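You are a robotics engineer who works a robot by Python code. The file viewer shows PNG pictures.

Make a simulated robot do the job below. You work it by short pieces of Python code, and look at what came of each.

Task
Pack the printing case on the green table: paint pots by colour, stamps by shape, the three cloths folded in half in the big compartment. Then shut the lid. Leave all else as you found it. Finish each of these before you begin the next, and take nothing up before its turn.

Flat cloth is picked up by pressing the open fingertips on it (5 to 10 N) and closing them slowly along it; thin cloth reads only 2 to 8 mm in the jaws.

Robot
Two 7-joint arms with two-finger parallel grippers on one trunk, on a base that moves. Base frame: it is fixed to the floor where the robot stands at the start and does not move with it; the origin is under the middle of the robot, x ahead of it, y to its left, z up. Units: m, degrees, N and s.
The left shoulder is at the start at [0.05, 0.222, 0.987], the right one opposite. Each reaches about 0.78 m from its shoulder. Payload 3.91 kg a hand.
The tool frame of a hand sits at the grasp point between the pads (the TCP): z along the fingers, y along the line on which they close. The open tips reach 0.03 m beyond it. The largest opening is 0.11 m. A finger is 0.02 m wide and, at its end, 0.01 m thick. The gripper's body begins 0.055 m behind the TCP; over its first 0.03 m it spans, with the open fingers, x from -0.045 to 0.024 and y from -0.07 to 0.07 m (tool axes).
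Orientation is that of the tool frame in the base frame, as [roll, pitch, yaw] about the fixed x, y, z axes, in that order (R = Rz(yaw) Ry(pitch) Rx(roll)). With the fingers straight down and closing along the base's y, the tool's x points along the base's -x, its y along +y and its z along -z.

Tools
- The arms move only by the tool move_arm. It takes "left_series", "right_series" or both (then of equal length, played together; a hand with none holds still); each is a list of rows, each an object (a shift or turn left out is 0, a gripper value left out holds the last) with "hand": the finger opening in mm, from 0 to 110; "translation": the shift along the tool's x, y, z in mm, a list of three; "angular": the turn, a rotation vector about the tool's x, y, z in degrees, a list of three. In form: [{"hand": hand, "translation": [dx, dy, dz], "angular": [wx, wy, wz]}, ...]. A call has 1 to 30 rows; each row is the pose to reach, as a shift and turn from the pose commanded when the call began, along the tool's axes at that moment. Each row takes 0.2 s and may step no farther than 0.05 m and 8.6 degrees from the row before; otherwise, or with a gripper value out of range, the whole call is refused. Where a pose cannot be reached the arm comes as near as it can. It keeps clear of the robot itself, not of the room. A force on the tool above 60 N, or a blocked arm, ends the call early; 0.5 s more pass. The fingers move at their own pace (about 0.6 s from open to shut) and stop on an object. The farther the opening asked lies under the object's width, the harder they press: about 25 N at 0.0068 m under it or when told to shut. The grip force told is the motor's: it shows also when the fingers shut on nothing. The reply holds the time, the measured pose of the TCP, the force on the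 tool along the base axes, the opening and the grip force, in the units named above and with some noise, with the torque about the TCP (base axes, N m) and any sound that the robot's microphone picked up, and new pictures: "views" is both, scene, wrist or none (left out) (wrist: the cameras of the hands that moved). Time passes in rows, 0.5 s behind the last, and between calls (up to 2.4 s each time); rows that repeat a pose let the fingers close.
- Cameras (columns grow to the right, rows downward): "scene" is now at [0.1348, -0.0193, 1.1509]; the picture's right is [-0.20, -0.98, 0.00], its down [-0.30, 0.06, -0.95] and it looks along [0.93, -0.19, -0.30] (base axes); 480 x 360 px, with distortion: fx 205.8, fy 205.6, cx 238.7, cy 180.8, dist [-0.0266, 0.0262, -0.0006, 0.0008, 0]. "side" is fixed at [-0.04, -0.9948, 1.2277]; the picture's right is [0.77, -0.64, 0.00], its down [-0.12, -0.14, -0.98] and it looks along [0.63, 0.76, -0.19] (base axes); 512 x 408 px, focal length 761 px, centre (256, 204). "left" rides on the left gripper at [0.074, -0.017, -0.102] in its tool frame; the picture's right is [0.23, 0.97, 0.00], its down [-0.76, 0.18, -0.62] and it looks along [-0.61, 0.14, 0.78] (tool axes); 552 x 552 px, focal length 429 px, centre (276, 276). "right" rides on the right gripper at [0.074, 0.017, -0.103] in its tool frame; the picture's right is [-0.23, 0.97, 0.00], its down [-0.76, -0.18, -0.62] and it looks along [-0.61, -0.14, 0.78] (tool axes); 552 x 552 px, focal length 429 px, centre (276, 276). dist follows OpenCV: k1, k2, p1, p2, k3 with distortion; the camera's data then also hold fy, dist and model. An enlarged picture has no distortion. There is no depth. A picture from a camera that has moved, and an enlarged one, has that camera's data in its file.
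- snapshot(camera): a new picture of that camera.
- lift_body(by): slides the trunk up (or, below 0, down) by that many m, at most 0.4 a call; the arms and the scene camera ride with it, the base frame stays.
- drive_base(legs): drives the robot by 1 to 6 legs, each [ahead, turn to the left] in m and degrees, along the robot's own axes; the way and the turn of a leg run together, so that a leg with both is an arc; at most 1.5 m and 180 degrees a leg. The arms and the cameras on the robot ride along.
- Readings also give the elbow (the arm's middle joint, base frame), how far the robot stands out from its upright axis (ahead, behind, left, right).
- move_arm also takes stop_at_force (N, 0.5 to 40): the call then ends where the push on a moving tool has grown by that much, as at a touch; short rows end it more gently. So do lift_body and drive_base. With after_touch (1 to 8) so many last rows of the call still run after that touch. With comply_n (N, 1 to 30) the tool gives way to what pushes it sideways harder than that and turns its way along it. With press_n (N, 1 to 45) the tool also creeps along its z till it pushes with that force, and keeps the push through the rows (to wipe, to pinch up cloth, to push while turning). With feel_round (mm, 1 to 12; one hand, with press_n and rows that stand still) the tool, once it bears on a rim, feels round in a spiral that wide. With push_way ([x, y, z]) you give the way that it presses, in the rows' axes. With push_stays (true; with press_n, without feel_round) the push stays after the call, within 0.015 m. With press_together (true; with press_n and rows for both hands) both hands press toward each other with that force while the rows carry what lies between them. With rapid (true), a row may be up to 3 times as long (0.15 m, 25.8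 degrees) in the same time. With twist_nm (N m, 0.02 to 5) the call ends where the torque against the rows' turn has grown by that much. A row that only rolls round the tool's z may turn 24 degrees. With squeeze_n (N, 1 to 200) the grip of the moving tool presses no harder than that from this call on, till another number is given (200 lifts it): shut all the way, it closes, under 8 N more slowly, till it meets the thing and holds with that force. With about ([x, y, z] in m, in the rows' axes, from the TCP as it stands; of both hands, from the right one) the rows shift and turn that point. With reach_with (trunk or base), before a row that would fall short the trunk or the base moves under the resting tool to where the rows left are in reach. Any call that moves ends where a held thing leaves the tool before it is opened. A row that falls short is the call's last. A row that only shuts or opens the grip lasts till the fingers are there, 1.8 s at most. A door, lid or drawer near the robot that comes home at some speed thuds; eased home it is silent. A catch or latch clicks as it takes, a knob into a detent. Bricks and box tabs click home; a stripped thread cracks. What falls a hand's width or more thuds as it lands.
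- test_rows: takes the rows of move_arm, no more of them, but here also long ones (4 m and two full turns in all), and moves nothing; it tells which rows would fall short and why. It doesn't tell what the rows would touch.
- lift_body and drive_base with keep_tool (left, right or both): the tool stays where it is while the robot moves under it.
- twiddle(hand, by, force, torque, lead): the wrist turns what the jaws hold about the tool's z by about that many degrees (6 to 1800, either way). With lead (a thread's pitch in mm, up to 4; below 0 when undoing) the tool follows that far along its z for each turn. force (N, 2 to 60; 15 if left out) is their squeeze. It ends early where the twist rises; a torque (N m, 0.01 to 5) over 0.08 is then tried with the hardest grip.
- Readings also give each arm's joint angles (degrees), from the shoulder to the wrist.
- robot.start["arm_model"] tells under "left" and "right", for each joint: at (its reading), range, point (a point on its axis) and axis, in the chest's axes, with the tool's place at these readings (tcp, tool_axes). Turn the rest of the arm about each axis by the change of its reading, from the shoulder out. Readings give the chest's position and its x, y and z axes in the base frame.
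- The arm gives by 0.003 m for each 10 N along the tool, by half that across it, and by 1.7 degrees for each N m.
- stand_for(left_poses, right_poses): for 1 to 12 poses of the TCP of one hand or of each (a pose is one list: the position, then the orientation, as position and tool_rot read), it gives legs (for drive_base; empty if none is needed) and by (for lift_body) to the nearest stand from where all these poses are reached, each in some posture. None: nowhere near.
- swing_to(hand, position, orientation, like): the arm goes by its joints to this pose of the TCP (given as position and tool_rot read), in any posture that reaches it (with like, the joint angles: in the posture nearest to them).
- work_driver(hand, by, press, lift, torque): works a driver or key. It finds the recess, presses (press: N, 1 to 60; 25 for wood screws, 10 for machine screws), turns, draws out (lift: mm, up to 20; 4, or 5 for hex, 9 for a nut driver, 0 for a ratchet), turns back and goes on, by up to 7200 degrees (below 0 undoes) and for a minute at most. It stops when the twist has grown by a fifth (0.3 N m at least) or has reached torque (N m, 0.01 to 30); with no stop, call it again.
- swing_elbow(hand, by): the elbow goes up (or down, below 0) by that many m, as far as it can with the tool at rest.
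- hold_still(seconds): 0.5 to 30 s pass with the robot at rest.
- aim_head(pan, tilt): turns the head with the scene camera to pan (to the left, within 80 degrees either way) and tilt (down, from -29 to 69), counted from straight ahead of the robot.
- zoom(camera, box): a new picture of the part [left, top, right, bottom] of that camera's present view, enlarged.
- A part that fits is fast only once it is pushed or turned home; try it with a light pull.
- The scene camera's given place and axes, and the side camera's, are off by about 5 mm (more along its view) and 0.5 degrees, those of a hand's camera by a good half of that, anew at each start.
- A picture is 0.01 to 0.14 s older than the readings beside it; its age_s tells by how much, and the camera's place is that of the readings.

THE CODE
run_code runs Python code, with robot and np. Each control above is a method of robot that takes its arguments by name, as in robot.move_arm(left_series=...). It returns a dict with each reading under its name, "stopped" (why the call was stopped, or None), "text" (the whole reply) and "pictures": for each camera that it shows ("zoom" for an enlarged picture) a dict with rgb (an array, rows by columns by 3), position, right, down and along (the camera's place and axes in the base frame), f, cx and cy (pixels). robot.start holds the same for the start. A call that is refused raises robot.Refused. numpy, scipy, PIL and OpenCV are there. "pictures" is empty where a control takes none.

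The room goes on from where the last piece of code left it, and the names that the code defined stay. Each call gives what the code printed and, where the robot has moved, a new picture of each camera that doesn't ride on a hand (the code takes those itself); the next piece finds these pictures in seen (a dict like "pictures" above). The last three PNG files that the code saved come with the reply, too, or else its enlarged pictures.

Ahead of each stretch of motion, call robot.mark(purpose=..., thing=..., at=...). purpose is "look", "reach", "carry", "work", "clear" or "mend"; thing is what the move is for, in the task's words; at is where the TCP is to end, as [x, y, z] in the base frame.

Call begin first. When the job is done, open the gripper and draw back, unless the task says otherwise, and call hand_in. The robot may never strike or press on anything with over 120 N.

Request:
begin()

```text
The code runs in /workdir/runs/start0.
time_s: 0.0
left_position: [0.4874, 0.0944, 1.0975]
left_tool_rot: [180.0, 0.0, -179.9]
left_ft_force: [0.0, 0.0, 0.0]
left_torque: [0.0, 0.0, 0.0]
left_grip_width: 0.11
left_grasp_force: 0.1
left_joint angles: [139.9, 6.4, -127.4, 51.0, -35.3, 103.0, -146.0]
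left_elbow: [0.251, 0.239, 1.207]
right_position: [0.3353, -0.2245, 1.0423]
right_tool_rot: [-180.0, 0.1, 180.0]
right_ft_force: [0.0, 0.0, 0.0]
right_torque: [0.0, 0.0, 0.0]
right_grip_width: 0.11
right_grasp_force: 0.0
right_joint angles: [153.4, 49.5, -119.0, 108.1, -47.2, 100.3, -127.9]
right_elbow: [0.151, -0.437, 1.167]
trunk travel left (down, up): [-0.229, 0.253]
robot x, y, heading: [0.0008, 0.0015, 0.2]
stands out: [0.54, 0.29, 0.31, 0.51]
chest position: [0.0, -0.0, 0.987]
chest axes: [[1.0, 0.0, 0.0], [0.0, 1.0, 0.0], [0.0, 0.0, 1.0]]
head pan, tilt: [-11.5, 17.7]
at 0 s; pictures: scene, side
```

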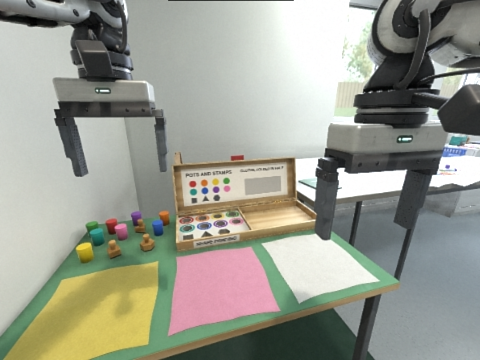

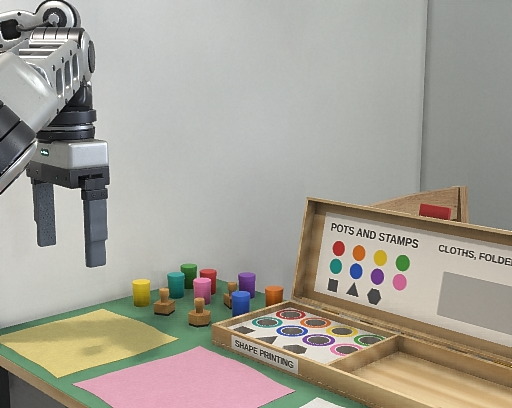

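```python
import numpy as np, cv2, json, os
from PIL import Image
print({k:(v if k not in('pictures','arm_model') else None) for k,v in robot.start.items() if k!='text'})
print(json.dumps(robot.start['arm_model']))
for k,p in robot.start['pictures'].items():
    print(k,{a:(b if a!='rgb' else b.shape) for a,b in p.items()})
z1=robot.zoom(camera='scene',box=[165,140,325,260])
z2=robot.zoom(camera='scene',box=[65,190,185,280])
z3=robot.zoom(camera='side',box=[200,180,512,408])
for z in (z1,z2,z3):
    p=z['pictures']['zoom'];print({a:(b if a!='rgb' else b.shape) for a,b in p.items()})
```

```text
{'stopped': None, 'time_s': 0.0, 'left_position': [0.4874, 0.0944, 1.0975], 'left_tool_rot': [180.0, 0.0, -179.9], 'left_ft_force': [0.0, 0.0, 0.0], 'left_torque': [0.0, 0.0, 0.0], 'left_grip_width': 0.11, 'left_grasp_force': 0.1, 'left_joint angles': [139.9, 6.4, -127.4, 51.0, -35.3, 103.0, -146.0], 'left_elbow': [0.251, 0.239, 1.207], 'right_position': [0.3353, -0.2245, 1.0423], 'right_tool_rot': [-180.0, 0.1, 180.0], 'right_ft_force': [0.0, 0.0, 0.0], 'right_torque': [0.0, 0.0, 0.0], 'right_grip_width': 0.11, 'right_grasp_force': 0.0, 'right_joint angles': [153.4, 49.5, -119.0, 108.1, -47.2, 100.3, -127.9], 'right_elbow': [0.151, -0.437, 1.167], 'trunk travel left (down, up)': [-0.229, 0.253], 'robot x, y, heading': [0.0008, 0.0015, 0.2], 'stands out': [0.54, 0.29, 0.31, 0.51], 'chest position': [0.0, -0.0, 0.987], 'chest axes': [[1.0, 0.0, 0.0], [0.0, 1.0, 0.0], [0.0, 0.0, 1.0]], 'head pan, tilt': [-11.5, 17.7], 'pictures': None, 'arm_model': None}
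{"left": {"at": [139.87, 6.36, -127.44, 51.04, -35.33, 102.98, -146.0], "range": [[-66.0, 170.0], [-23.0, 147.0], [-147.0, 147.0], [2.0, 144.0], [-164.0, 164.0], [-115.0, 115.0], [-172.0, 172.0]], "point": [[0.05, 0.1578, 0.0], [0.05, 0.2222, 0.0], [0.1072, 0.2321, 0.0678], [0.251, 0.2394, 0.2197], [0.3289, 0.201, 0.2563], [0.4872, 0.0944, 0.3005], [0.4873, 0.0944, 0.2455]], "axis": [[0.0, -1.0, 0.0], [-0.7646, 0.0, 0.6445], [-0.6405, -0.1109, -0.7599], [0.5637, 0.6042, -0.5633], [-0.8083, 0.5439, -0.2254], [0.5583, 0.8297, 0.0002], [-0.0008, 0.0003, 1.0]], "slides": [false, false, false, false, false, false, false], "tcp": [0.4874, 0.0944, 0.1105], "tool_axes": [[-1.0, -0.0011, -0.0008], [-0.0011, 1.0, -0.0003], [0.0008, -0.0003, -1.0]]}, "right": {"at": [153.41, 49.53, -118.96, 108.14, -47.17, 100.27, -127.92], "range": [[-66.0, 170.0], [-23.0, 147.0], [-147.0, 147.0], [2.0, 144.0], [-164.0, 164.0], [-115.0, 115.0], [-172.0, 172.0]], "point": [[0.05, -0.1578, 0.0], [0.05, -0.2222, 0.0], [0.0759, -0.2902, 0.0518], [0.1511, -0.4373, 0.1803], [0.2168, -0.3766, 0.2102], [0.3351, -0.2245, 0.2452], [0.3352, -0.2245, 0.1902]], "axis": [[0.0, -1.0, 0.0], [0.8942, 0.0, -0.4476], [0.2905, -0.7607, 0.5804], [-0.6176, 0.3142, 0.721], [0.6041, 0.7766, 0.179], [-0.7892, 0.6141, -0.0008], [0.0011, 0.0001, -1.0]], "slides": [false, false, false, false, false, false, false], "tcp": [0.3353, -0.2245, 0.0552], "tool_axes": [[-1.0, -0.0007, -0.0011], [-0.0007, 1.0, 0.0001], [0.0011, 0.0001, -1.0]]}}
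scene {'position': array([ 0.1348, -0.0193,  1.1509]), 'right': array([-0.1993, -0.9799,  0.    ]), 'down': array([-0.298 ,  0.0606, -0.9527]), 'along': array([ 0.9335, -0.1899, -0.3041]), 'f': 205.8, 'cx': 238.7, 'cy': 180.8, 'fy': 205.6, 'dist': array([-0.0266,  0.0262, -0.0006,  0.0008,  0.    ]), 'model': 'radial', 'age_s': 0.118, 'rgb': (360, 480, 3)}
right {'position': array([ 0.2609, -0.2061,  1.1447]), 'right': array([ 2.274e-01,  9.738e-01, -5.000e-04]), 'down': array([ 0.7609, -0.1774,  0.6242]), 'along': array([ 0.6077, -0.1423, -0.7813]), 'f': 428.8, 'cx': 276.0, 'cy': 276.0, 'age_s': 0.123, 'rgb': (552, 552, 3)}
left {'position': array([0.4136, 0.0762, 1.2001]), 'right': array([-0.2274,  0.9738, -0.0017]), 'down': array([0.7609, 0.1787, 0.6238]), 'along': array([ 0.6077,  0.1406, -0.7816]), 'f': 428.8, 'cx': 276.0, 'cy': 276.0, 'age_s': 0.119, 'rgb': (552, 552, 3)}
side {'position': array([-0.04  , -0.9948,  1.2277]), 'right': array([ 0.7687, -0.6396,  0.    ]), 'down': array([-0.1187, -0.1426, -0.9826]), 'along': array([ 0.6285,  0.7553, -0.1855]), 'f': 761.3, 'cx': 256.0, 'cy': 204.0, 'age_s': 0.089, 'rgb': (408, 512, 3)}
{'position': array([ 0.1348, -0.0193,  1.1509]), 'right': array([-0.1993, -0.9799,  0.    ]), 'down': array([-0.298 ,  0.0606, -0.9527]), 'along': array([ 0.9335, -0.1899, -0.3041]), 'f': 610.8, 'cx': 221.3, 'cy': 121.4, 'age_s': 0.118, 'rgb': (358, 480, 3)}
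{'position': array([ 0.1348, -0.0193,  1.1509]), 'right': array([-0.1993, -0.9799,  0.    ]), 'down': array([-0.298 ,  0.0606, -0.9527]), 'along': array([ 0.9335, -0.1899, -0.3041]), 'f': 810.7, 'cx': 690.8, 'cy': -36.4, 'age_s': 0.118, 'rgb': (358, 480, 3)}
{'position': array([-0.04  , -0.9948,  1.2277]), 'right': array([ 0.7687, -0.6396,  0.    ]), 'down': array([-0.1187, -0.1426, -0.9826]), 'along': array([ 0.6285,  0.7553, -0.1855]), 'f': 1249.4, 'cx': 91.9, 'cy': 73.2, 'age_s': 0.089, 'rgb': (408, 512, 3)}
at 0 s; pictures: 002_zoom.png, 003_zoom.png, 004_zoom.png
```

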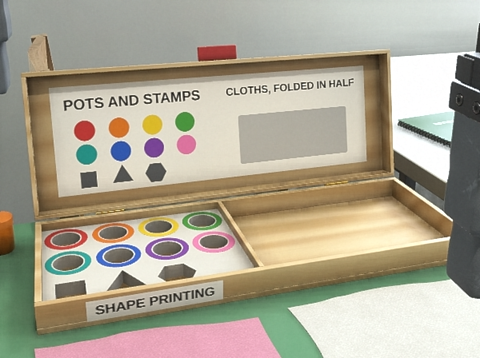

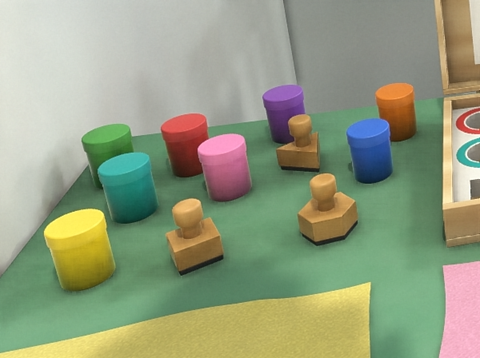

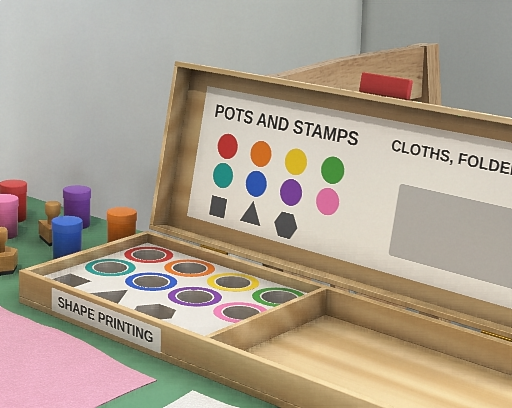

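```python
def save(p,name,scale=1):
    im=Image.fromarray(p['rgb'])
    if scale!=1: im=im.resize((int(im.width*scale),int(im.height*scale)),Image.LANCZOS)
    im.save(name)
S={}
for c in ('left','right','scene','side'):
    S[c]=robot.snapshot(camera=c)['pictures'][c]
save(S['left'],'a.png',2);save(S['right'],'b.png',2);save(S['scene'],'c.png',3)
print(os.getcwd())
```

```text
/workdir/runs/start0
at 0 s; pictures: a.png, b.png, c.png
```

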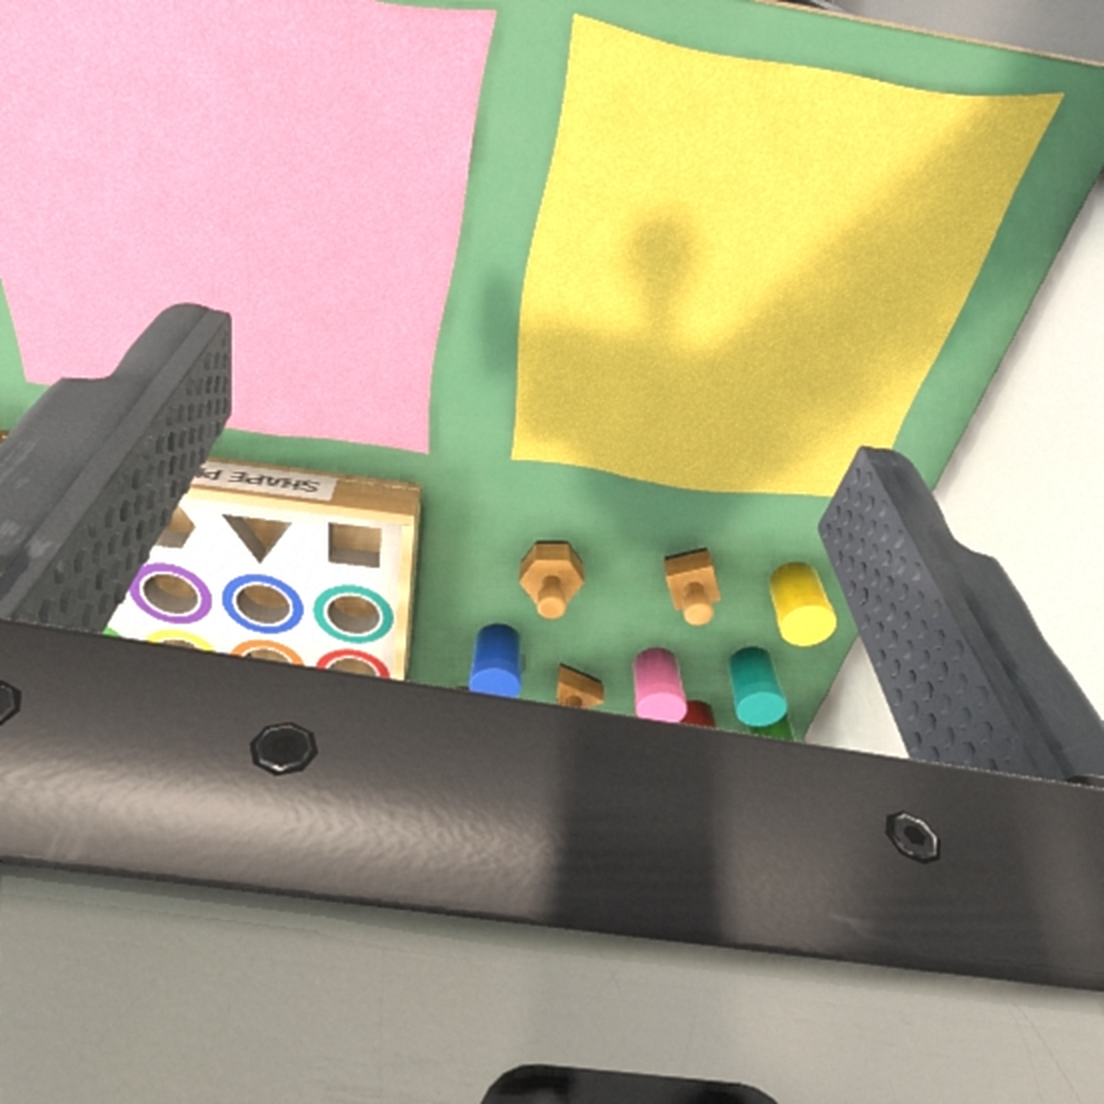

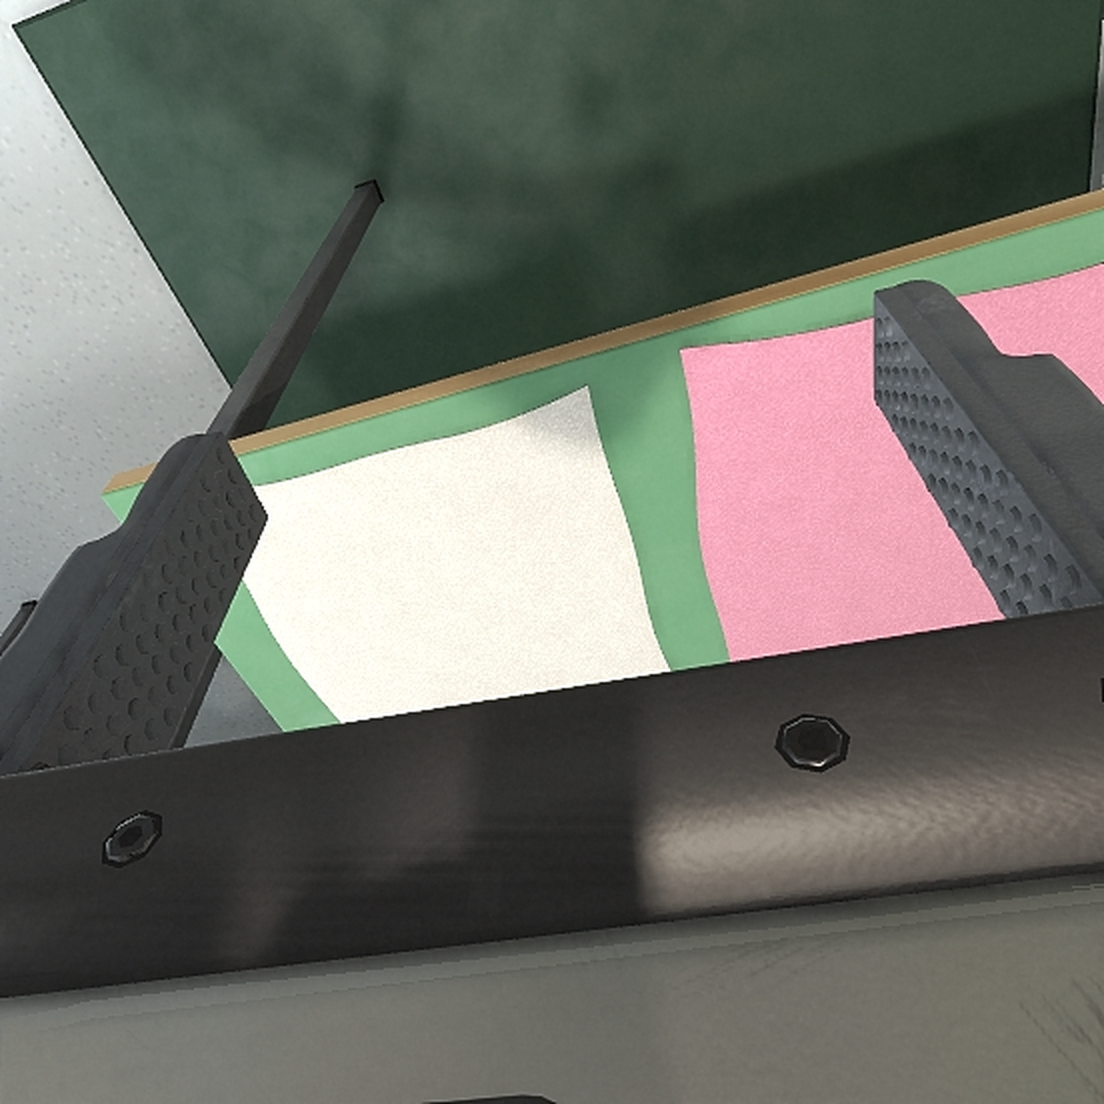

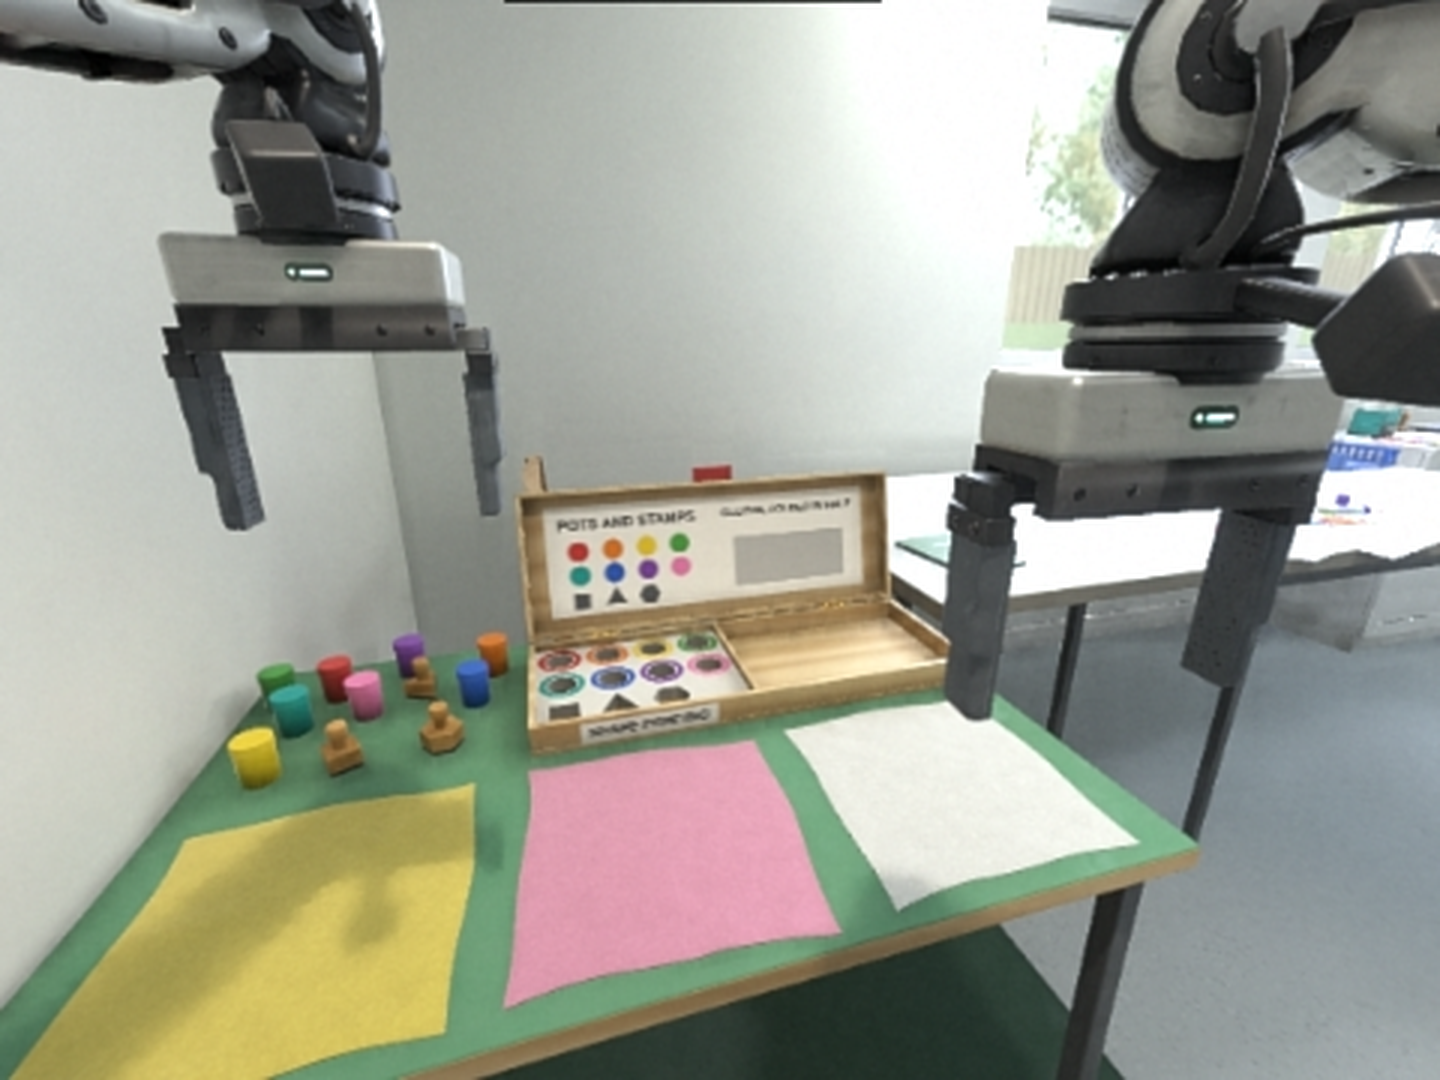

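```python
from scipy.spatial.transform import Rotation as Rot
def ray(p,u,v):
    if p.get('dist') is not None:
        K=np.array([[p['f'],0,p['cx']],[0,p.get('fy',p['f']),p['cy']],[0,0,1]])
        x,y=cv2.undistortPoints(np.array([[[u,v]]],float),K,np.array(p['dist']))[0,0]
    else:
        x=(u-p['cx'])/p['f'];y=(v-p['cy'])/p['f']
    d=x*np.array(p['right'])+y*np.array(p['down'])+np.array(p['along'])
    return np.array(p['position'],float),d/np.linalg.norm(d)
def proj(p,X):
    X=np.asarray(X,float);d=X-np.array(p['position'])
    c=np.stack([d@np.array(p['right']),d@np.array(p['down']),d@np.array(p['along'])],-1)
    if p.get('dist') is not None:
        K=np.array([[p['f'],0,p['cx']],[0,p.get('fy',p['f']),p['cy']],[0,0,1]])
        r=cv2.projectPoints(c.reshape(-1,3),np.zeros(3),np.zeros(3),K,np.array(p['dist']))[0]
        return r.reshape(c.shape[:-1]+(2,))
    return np.stack([p['cx']+p['f']*c[...,0]/c[...,2],p['cy']+p['f']*c[...,1]/c[...,2]],-1)
def onz(p,u,v,z):
    o,d=ray(p,u,v);return o+d*(z-o[2])/d[2]
def tri(obs):
    A=np.zeros((3,3));b=np.zeros(3);rs=[ray(*o) for o in obs]
    for o,d in rs:
        M=np.eye(3)-np.outer(d,d);A+=M;b+=M@o
    X=np.linalg.solve(A,b)
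    return X,[round(1000*np.linalg.norm(np.cross(X-o,d)),1) for o,d in rs]
np.set_printoptions(precision=4,suppress=True,linewidth=150)
L=S['left'];R=S['right'];C=S['scene'];D=S['side']
def l(u,v):return (L,u/2-.25,v/2-.25)
def r(u,v):return (R,u/2-.25,v/2-.25)
def c(u,v):return (C,u/3-.33,v/3-.33)
pts={'yel near right':[l(575,15),c(444,1033)],
'yel far right':[l(513,459),c(475,785),(D,178,340)],
'pink near left':[l(495,11),c(505,1006),(D,73,384)],
'pink far left':[l(428,453),c(530,772),(D,198,346)],
'pink near right':[r(681,349),c(840,932)],
'white near left':[r(588,386),c(899,910)],
'yelpot top':[l(808,622),c(253,738),(D,141.5,281)],
'teal top':[l(761,708),c(290,693),(D,176,274)],
'pink top':[l(661,706),c(364,680),(D,202,280)],
'blue top':[l(495,682),c(473,667),(D,241,294)],
}
for k,o in pts.items():print(k,*tri(o))
save(D,'a.png',3)
```

```text
yel near right [0.4655 0.1019 0.7032] [np.float64(3.0), np.float64(3.0)]
yel far right [0.7071 0.1214 0.7207] [np.float64(7.6), np.float64(3.8), np.float64(4.5)]
pink near left [0.466  0.0631 0.7204] [np.float64(6.1), np.float64(3.6), np.float64(3.7)]
pink far left [0.7131 0.0665 0.724 ] [np.float64(7.5), np.float64(3.9), np.float64(4.4)]
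pink near right [ 0.473  -0.1854  0.7157] [np.float64(0.8), np.float64(0.8)]
white near left [ 0.4815 -0.2388  0.7174] [np.float64(1.6), np.float64(1.6)]
yelpot top [0.7601 0.3388 0.772 ] [np.float64(5.5), np.float64(4.5), np.float64(2.3)]
teal top [0.8484 0.3405 0.7717] [np.float64(6.3), np.float64(4.5), np.float64(2.4)]
pink top [0.8639 0.2668 0.7717] [np.float64(5.4), np.float64(4.5), np.float64(1.9)]
blue top [0.869  0.1421 0.7712] [np.float64(4.2), np.float64(2.9), np.float64(1.5)]
at 0 s; pictures: a.png
```

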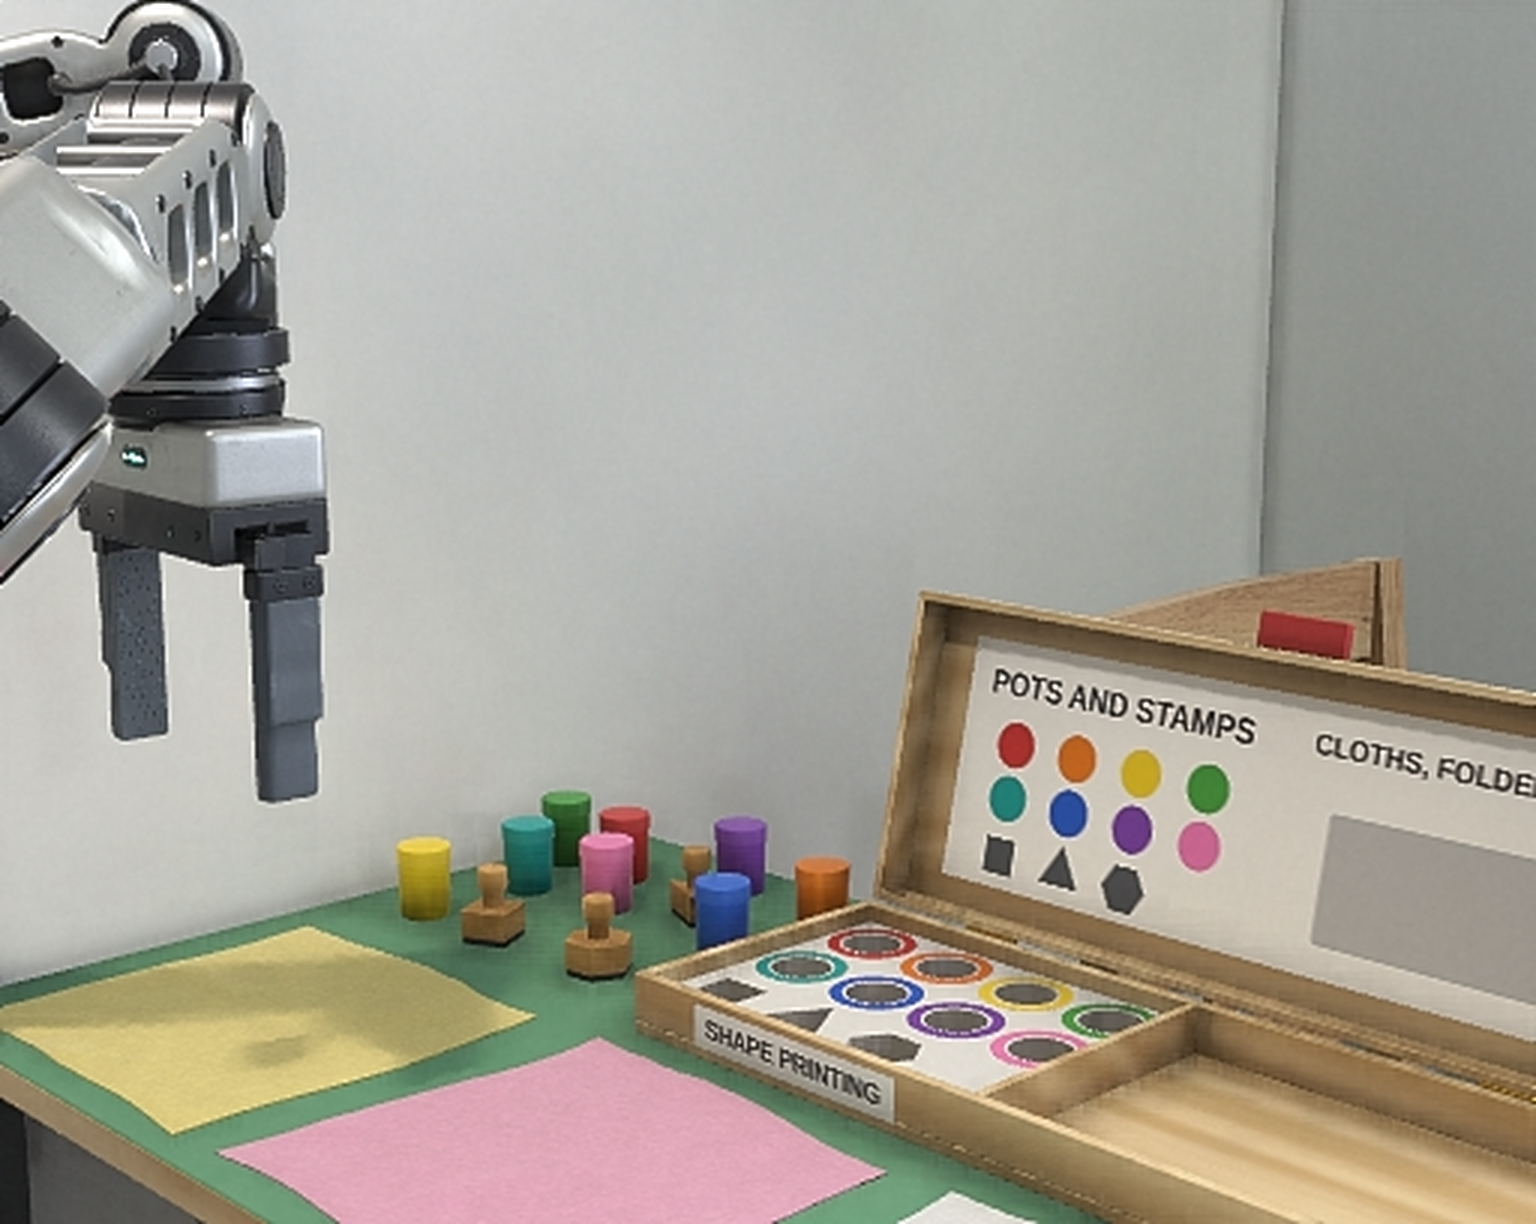

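```python
Z={}
def zm(cam,box,name,scale=2):
    p=robot.zoom(camera=cam,box=box)['pictures']['zoom'];Z[name]=p;save(p,name+'.png',scale);print(name,p['rgb'].shape,p['f']);return p
zm('scene',[70,200,180,280],'s_pots')
zm('scene',[168,195,268,260],'s_wells')
zm('side',[120,250,300,340],'d_pots',2.5)
```

```text
s_pots (358, 480, 3) 888.9
s_wells (358, 480, 3) 981.9
d_pots (408, 512, 3) 2165.6
at 0 s; pictures: s_pots.png, s_wells.png, d_pots.png
```

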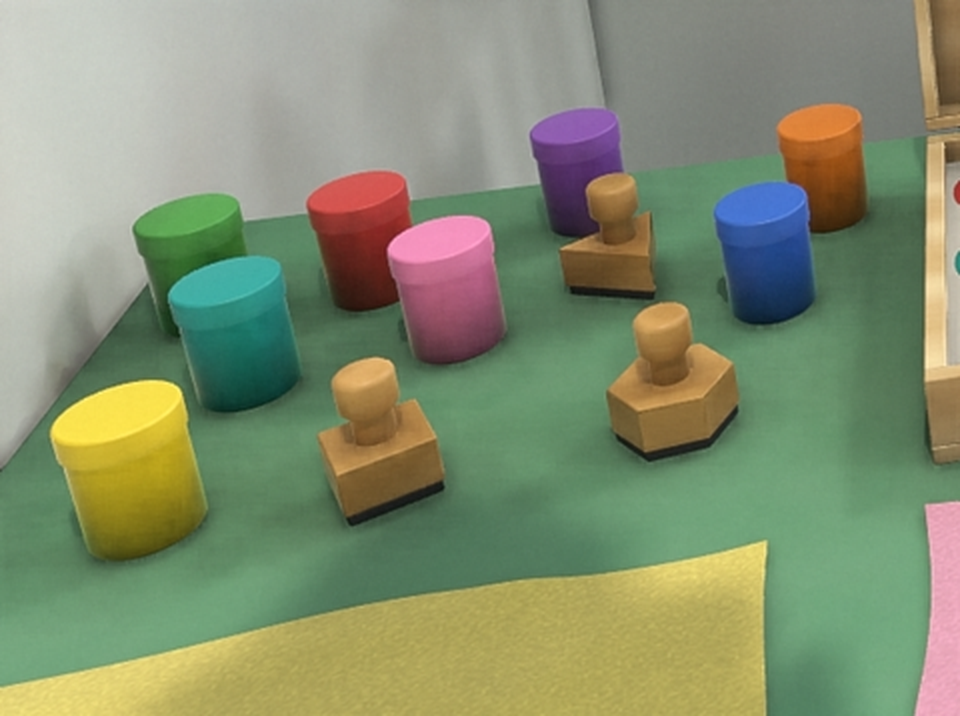

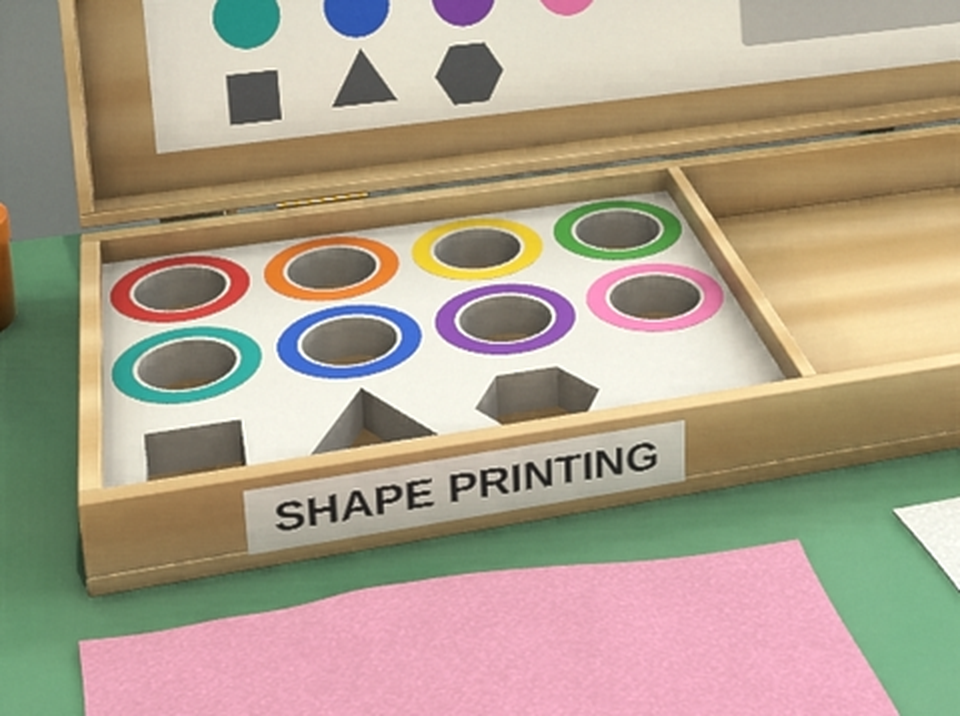

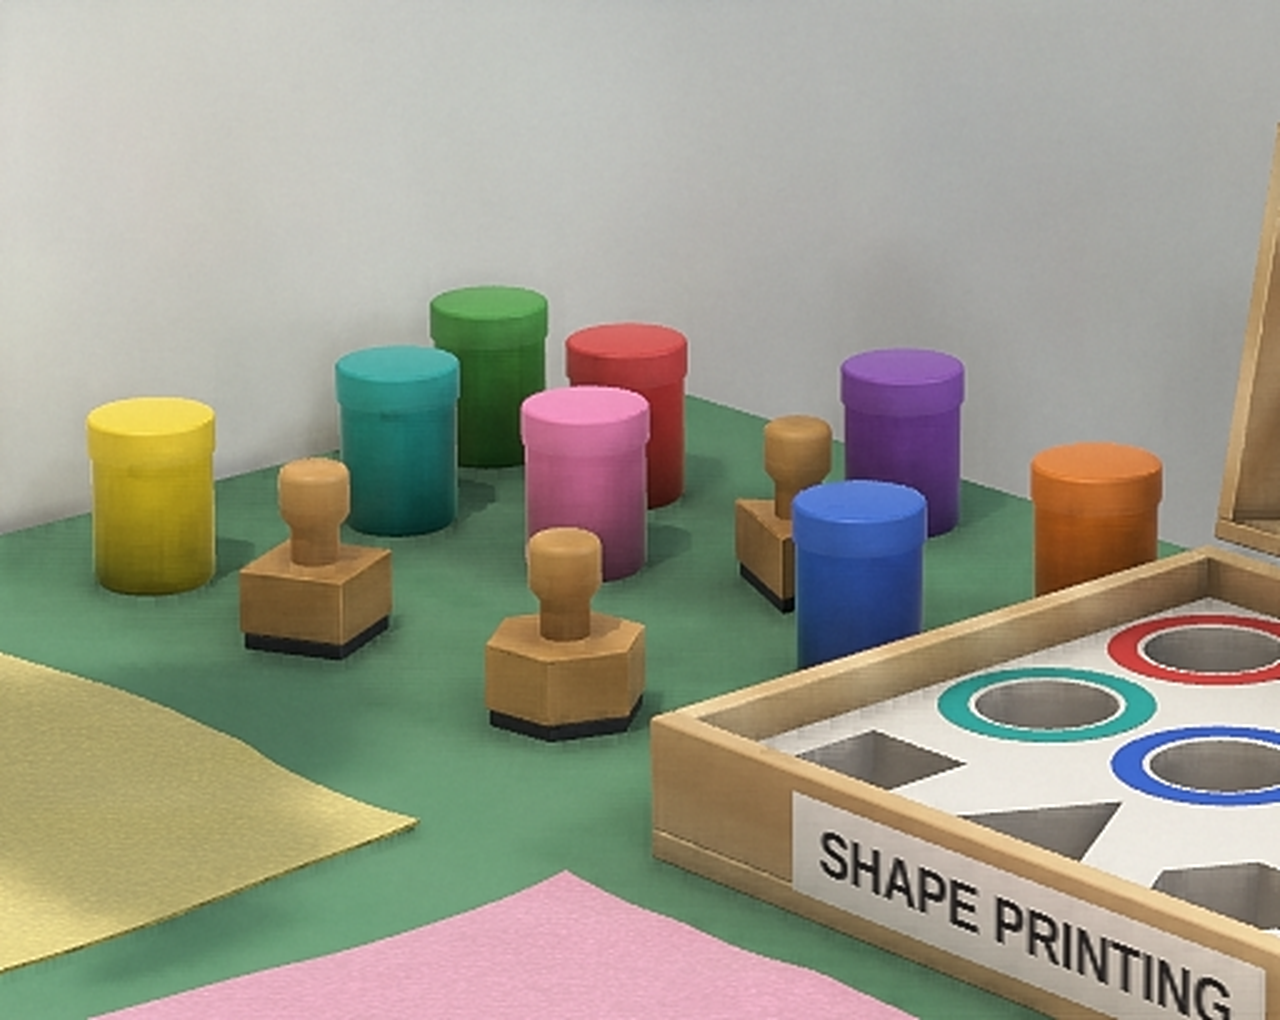

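```python
zm('side',[205,290,405,400],'d_wells',2.5)
zm('left',[40,215,220,350],'l_wells')
zm('left',[225,250,425,385],'l_pots')
```

```text
d_wells (408, 512, 3) 1949.0
l_wells (552, 552, 3) 1315.0
l_pots (552, 552, 3) 1183.5
at 0 s; pictures: d_wells.png, l_wells.png, l_pots.png
```

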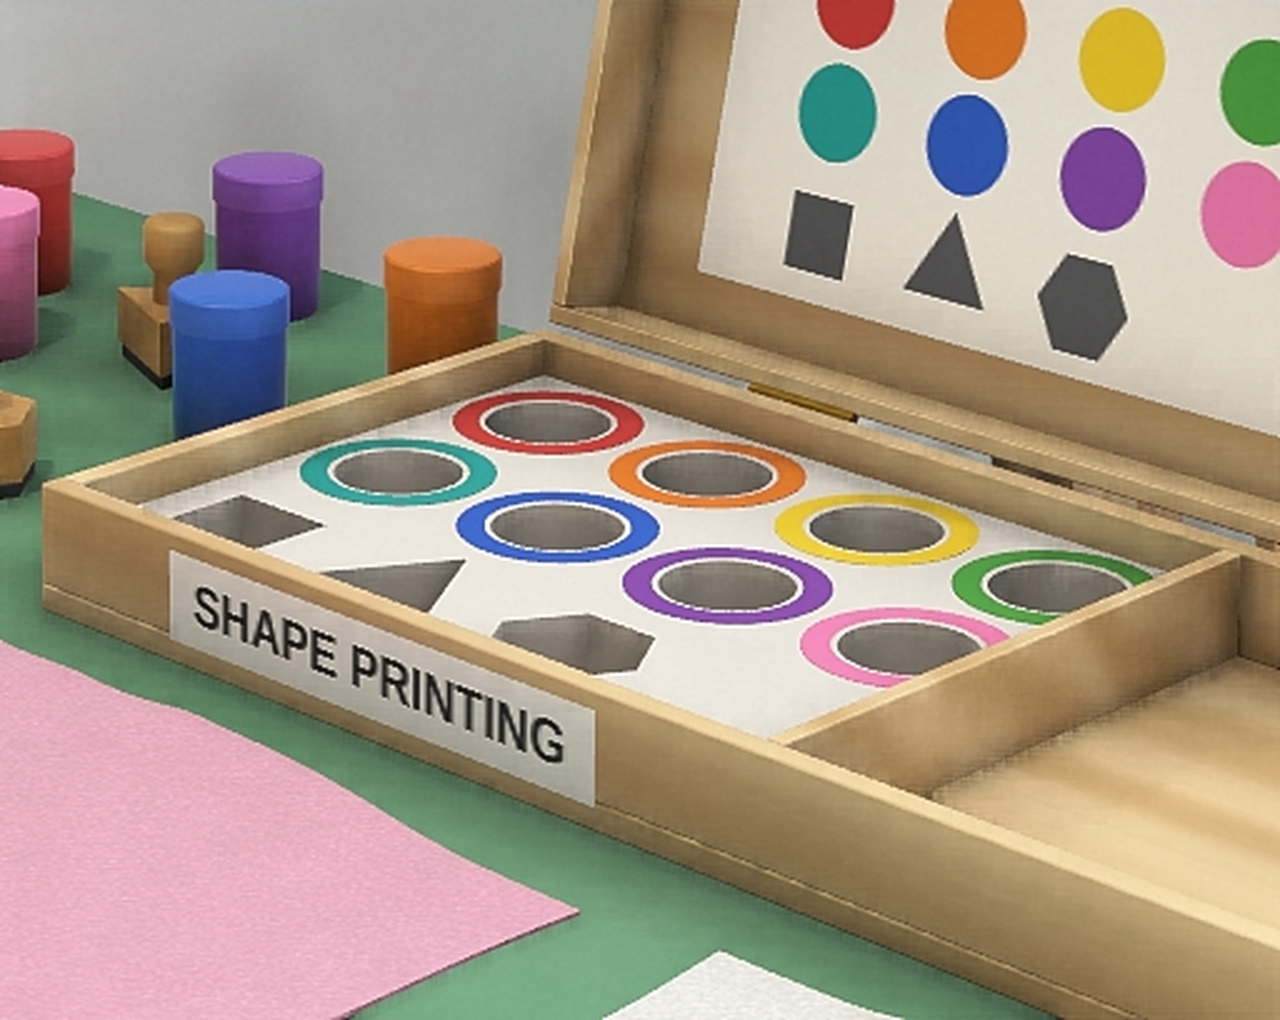

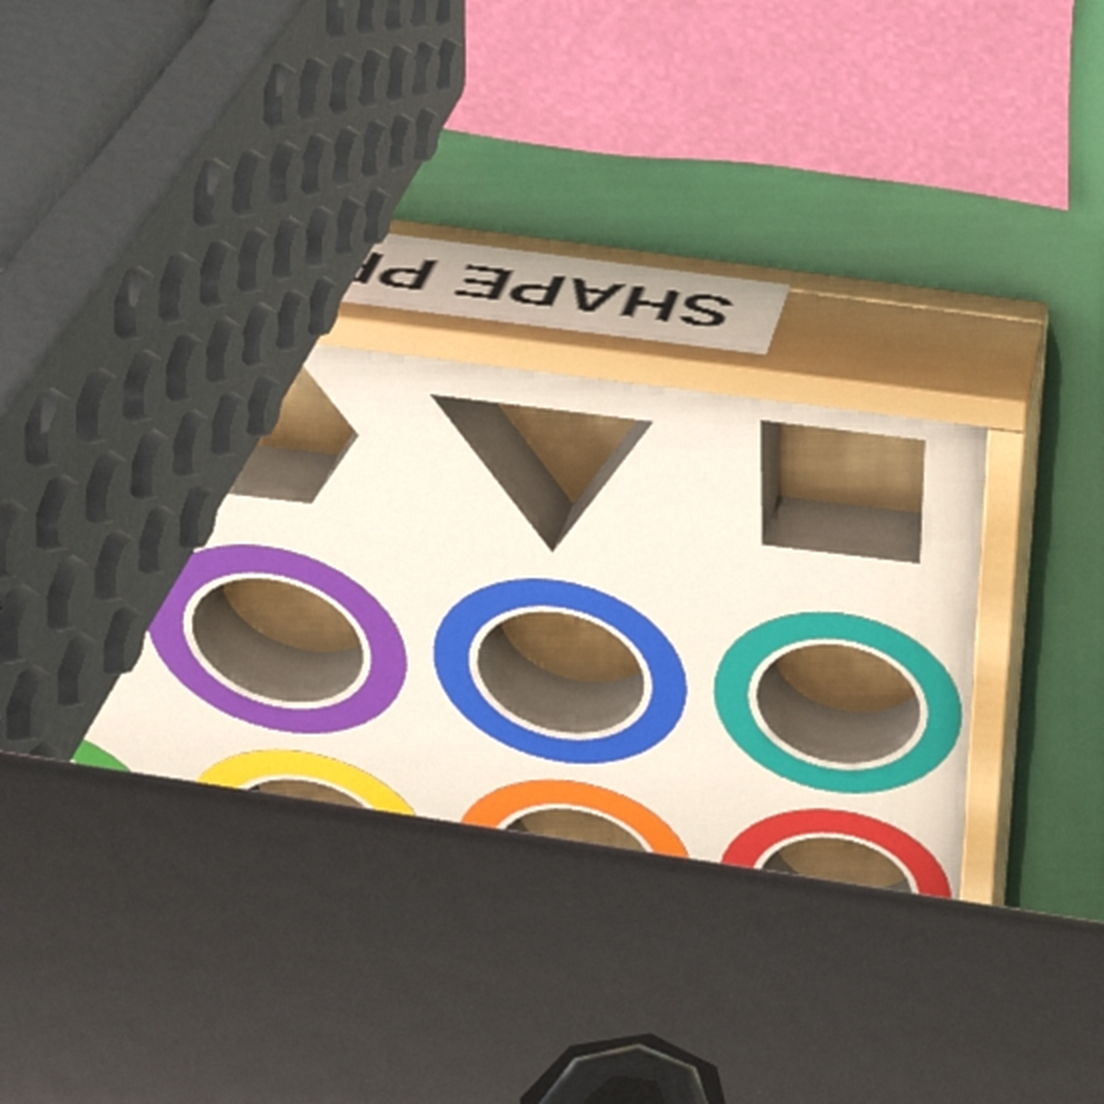

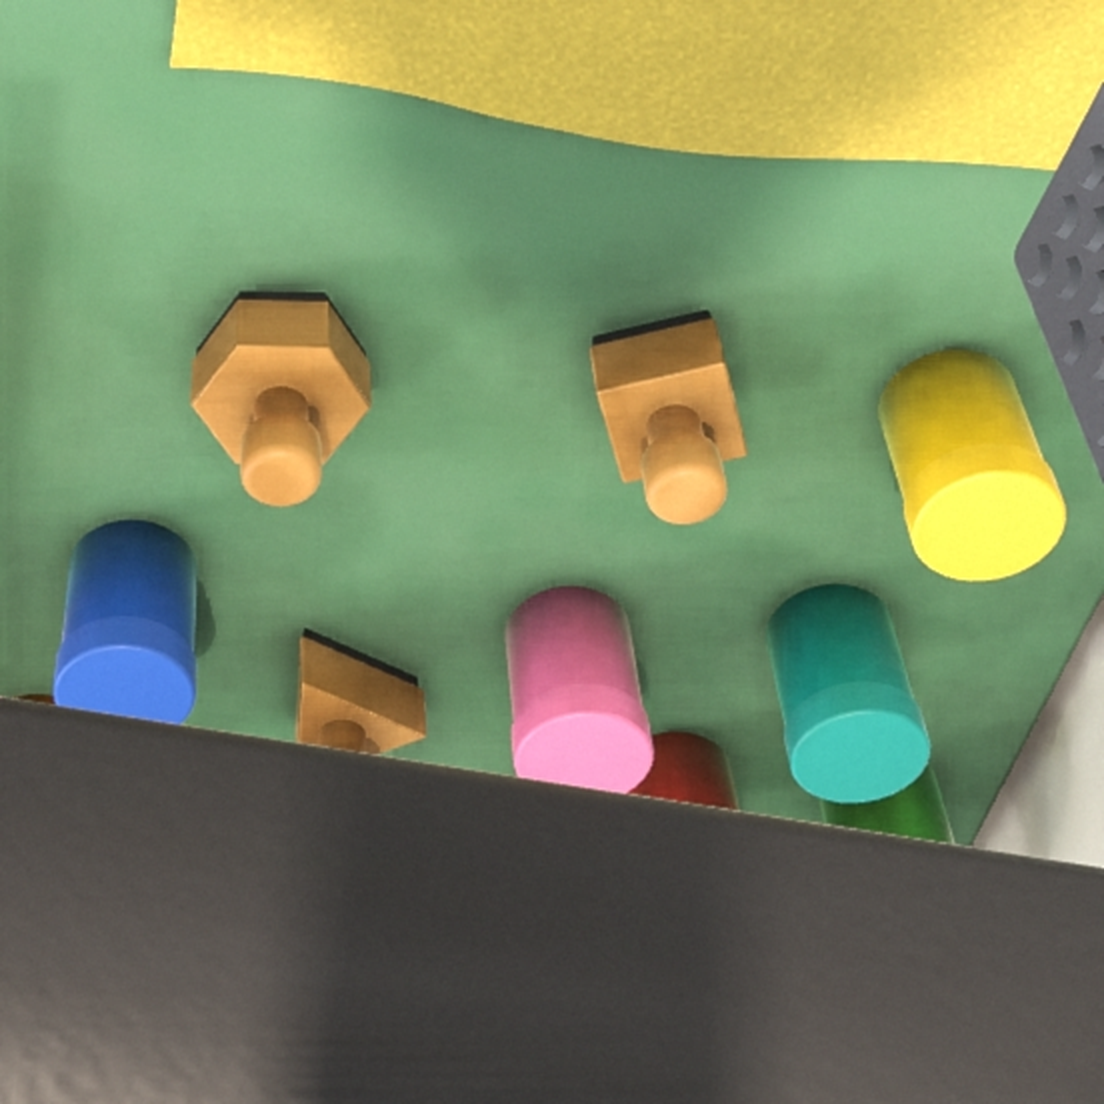

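```python
zm('scene',[230,145,330,240],'s_right')
zm('scene',[160,140,260,215],'s_lidl')
zm('side',[352,170,512,300],'d_lid',2.5)
```

```text
s_right (358, 480, 3) 772.3
s_lidl (358, 480, 3) 977.8
d_lid (408, 512, 3) 2389.4
at 0 s; pictures: s_right.png, s_lidl.png, d_lid.png
```

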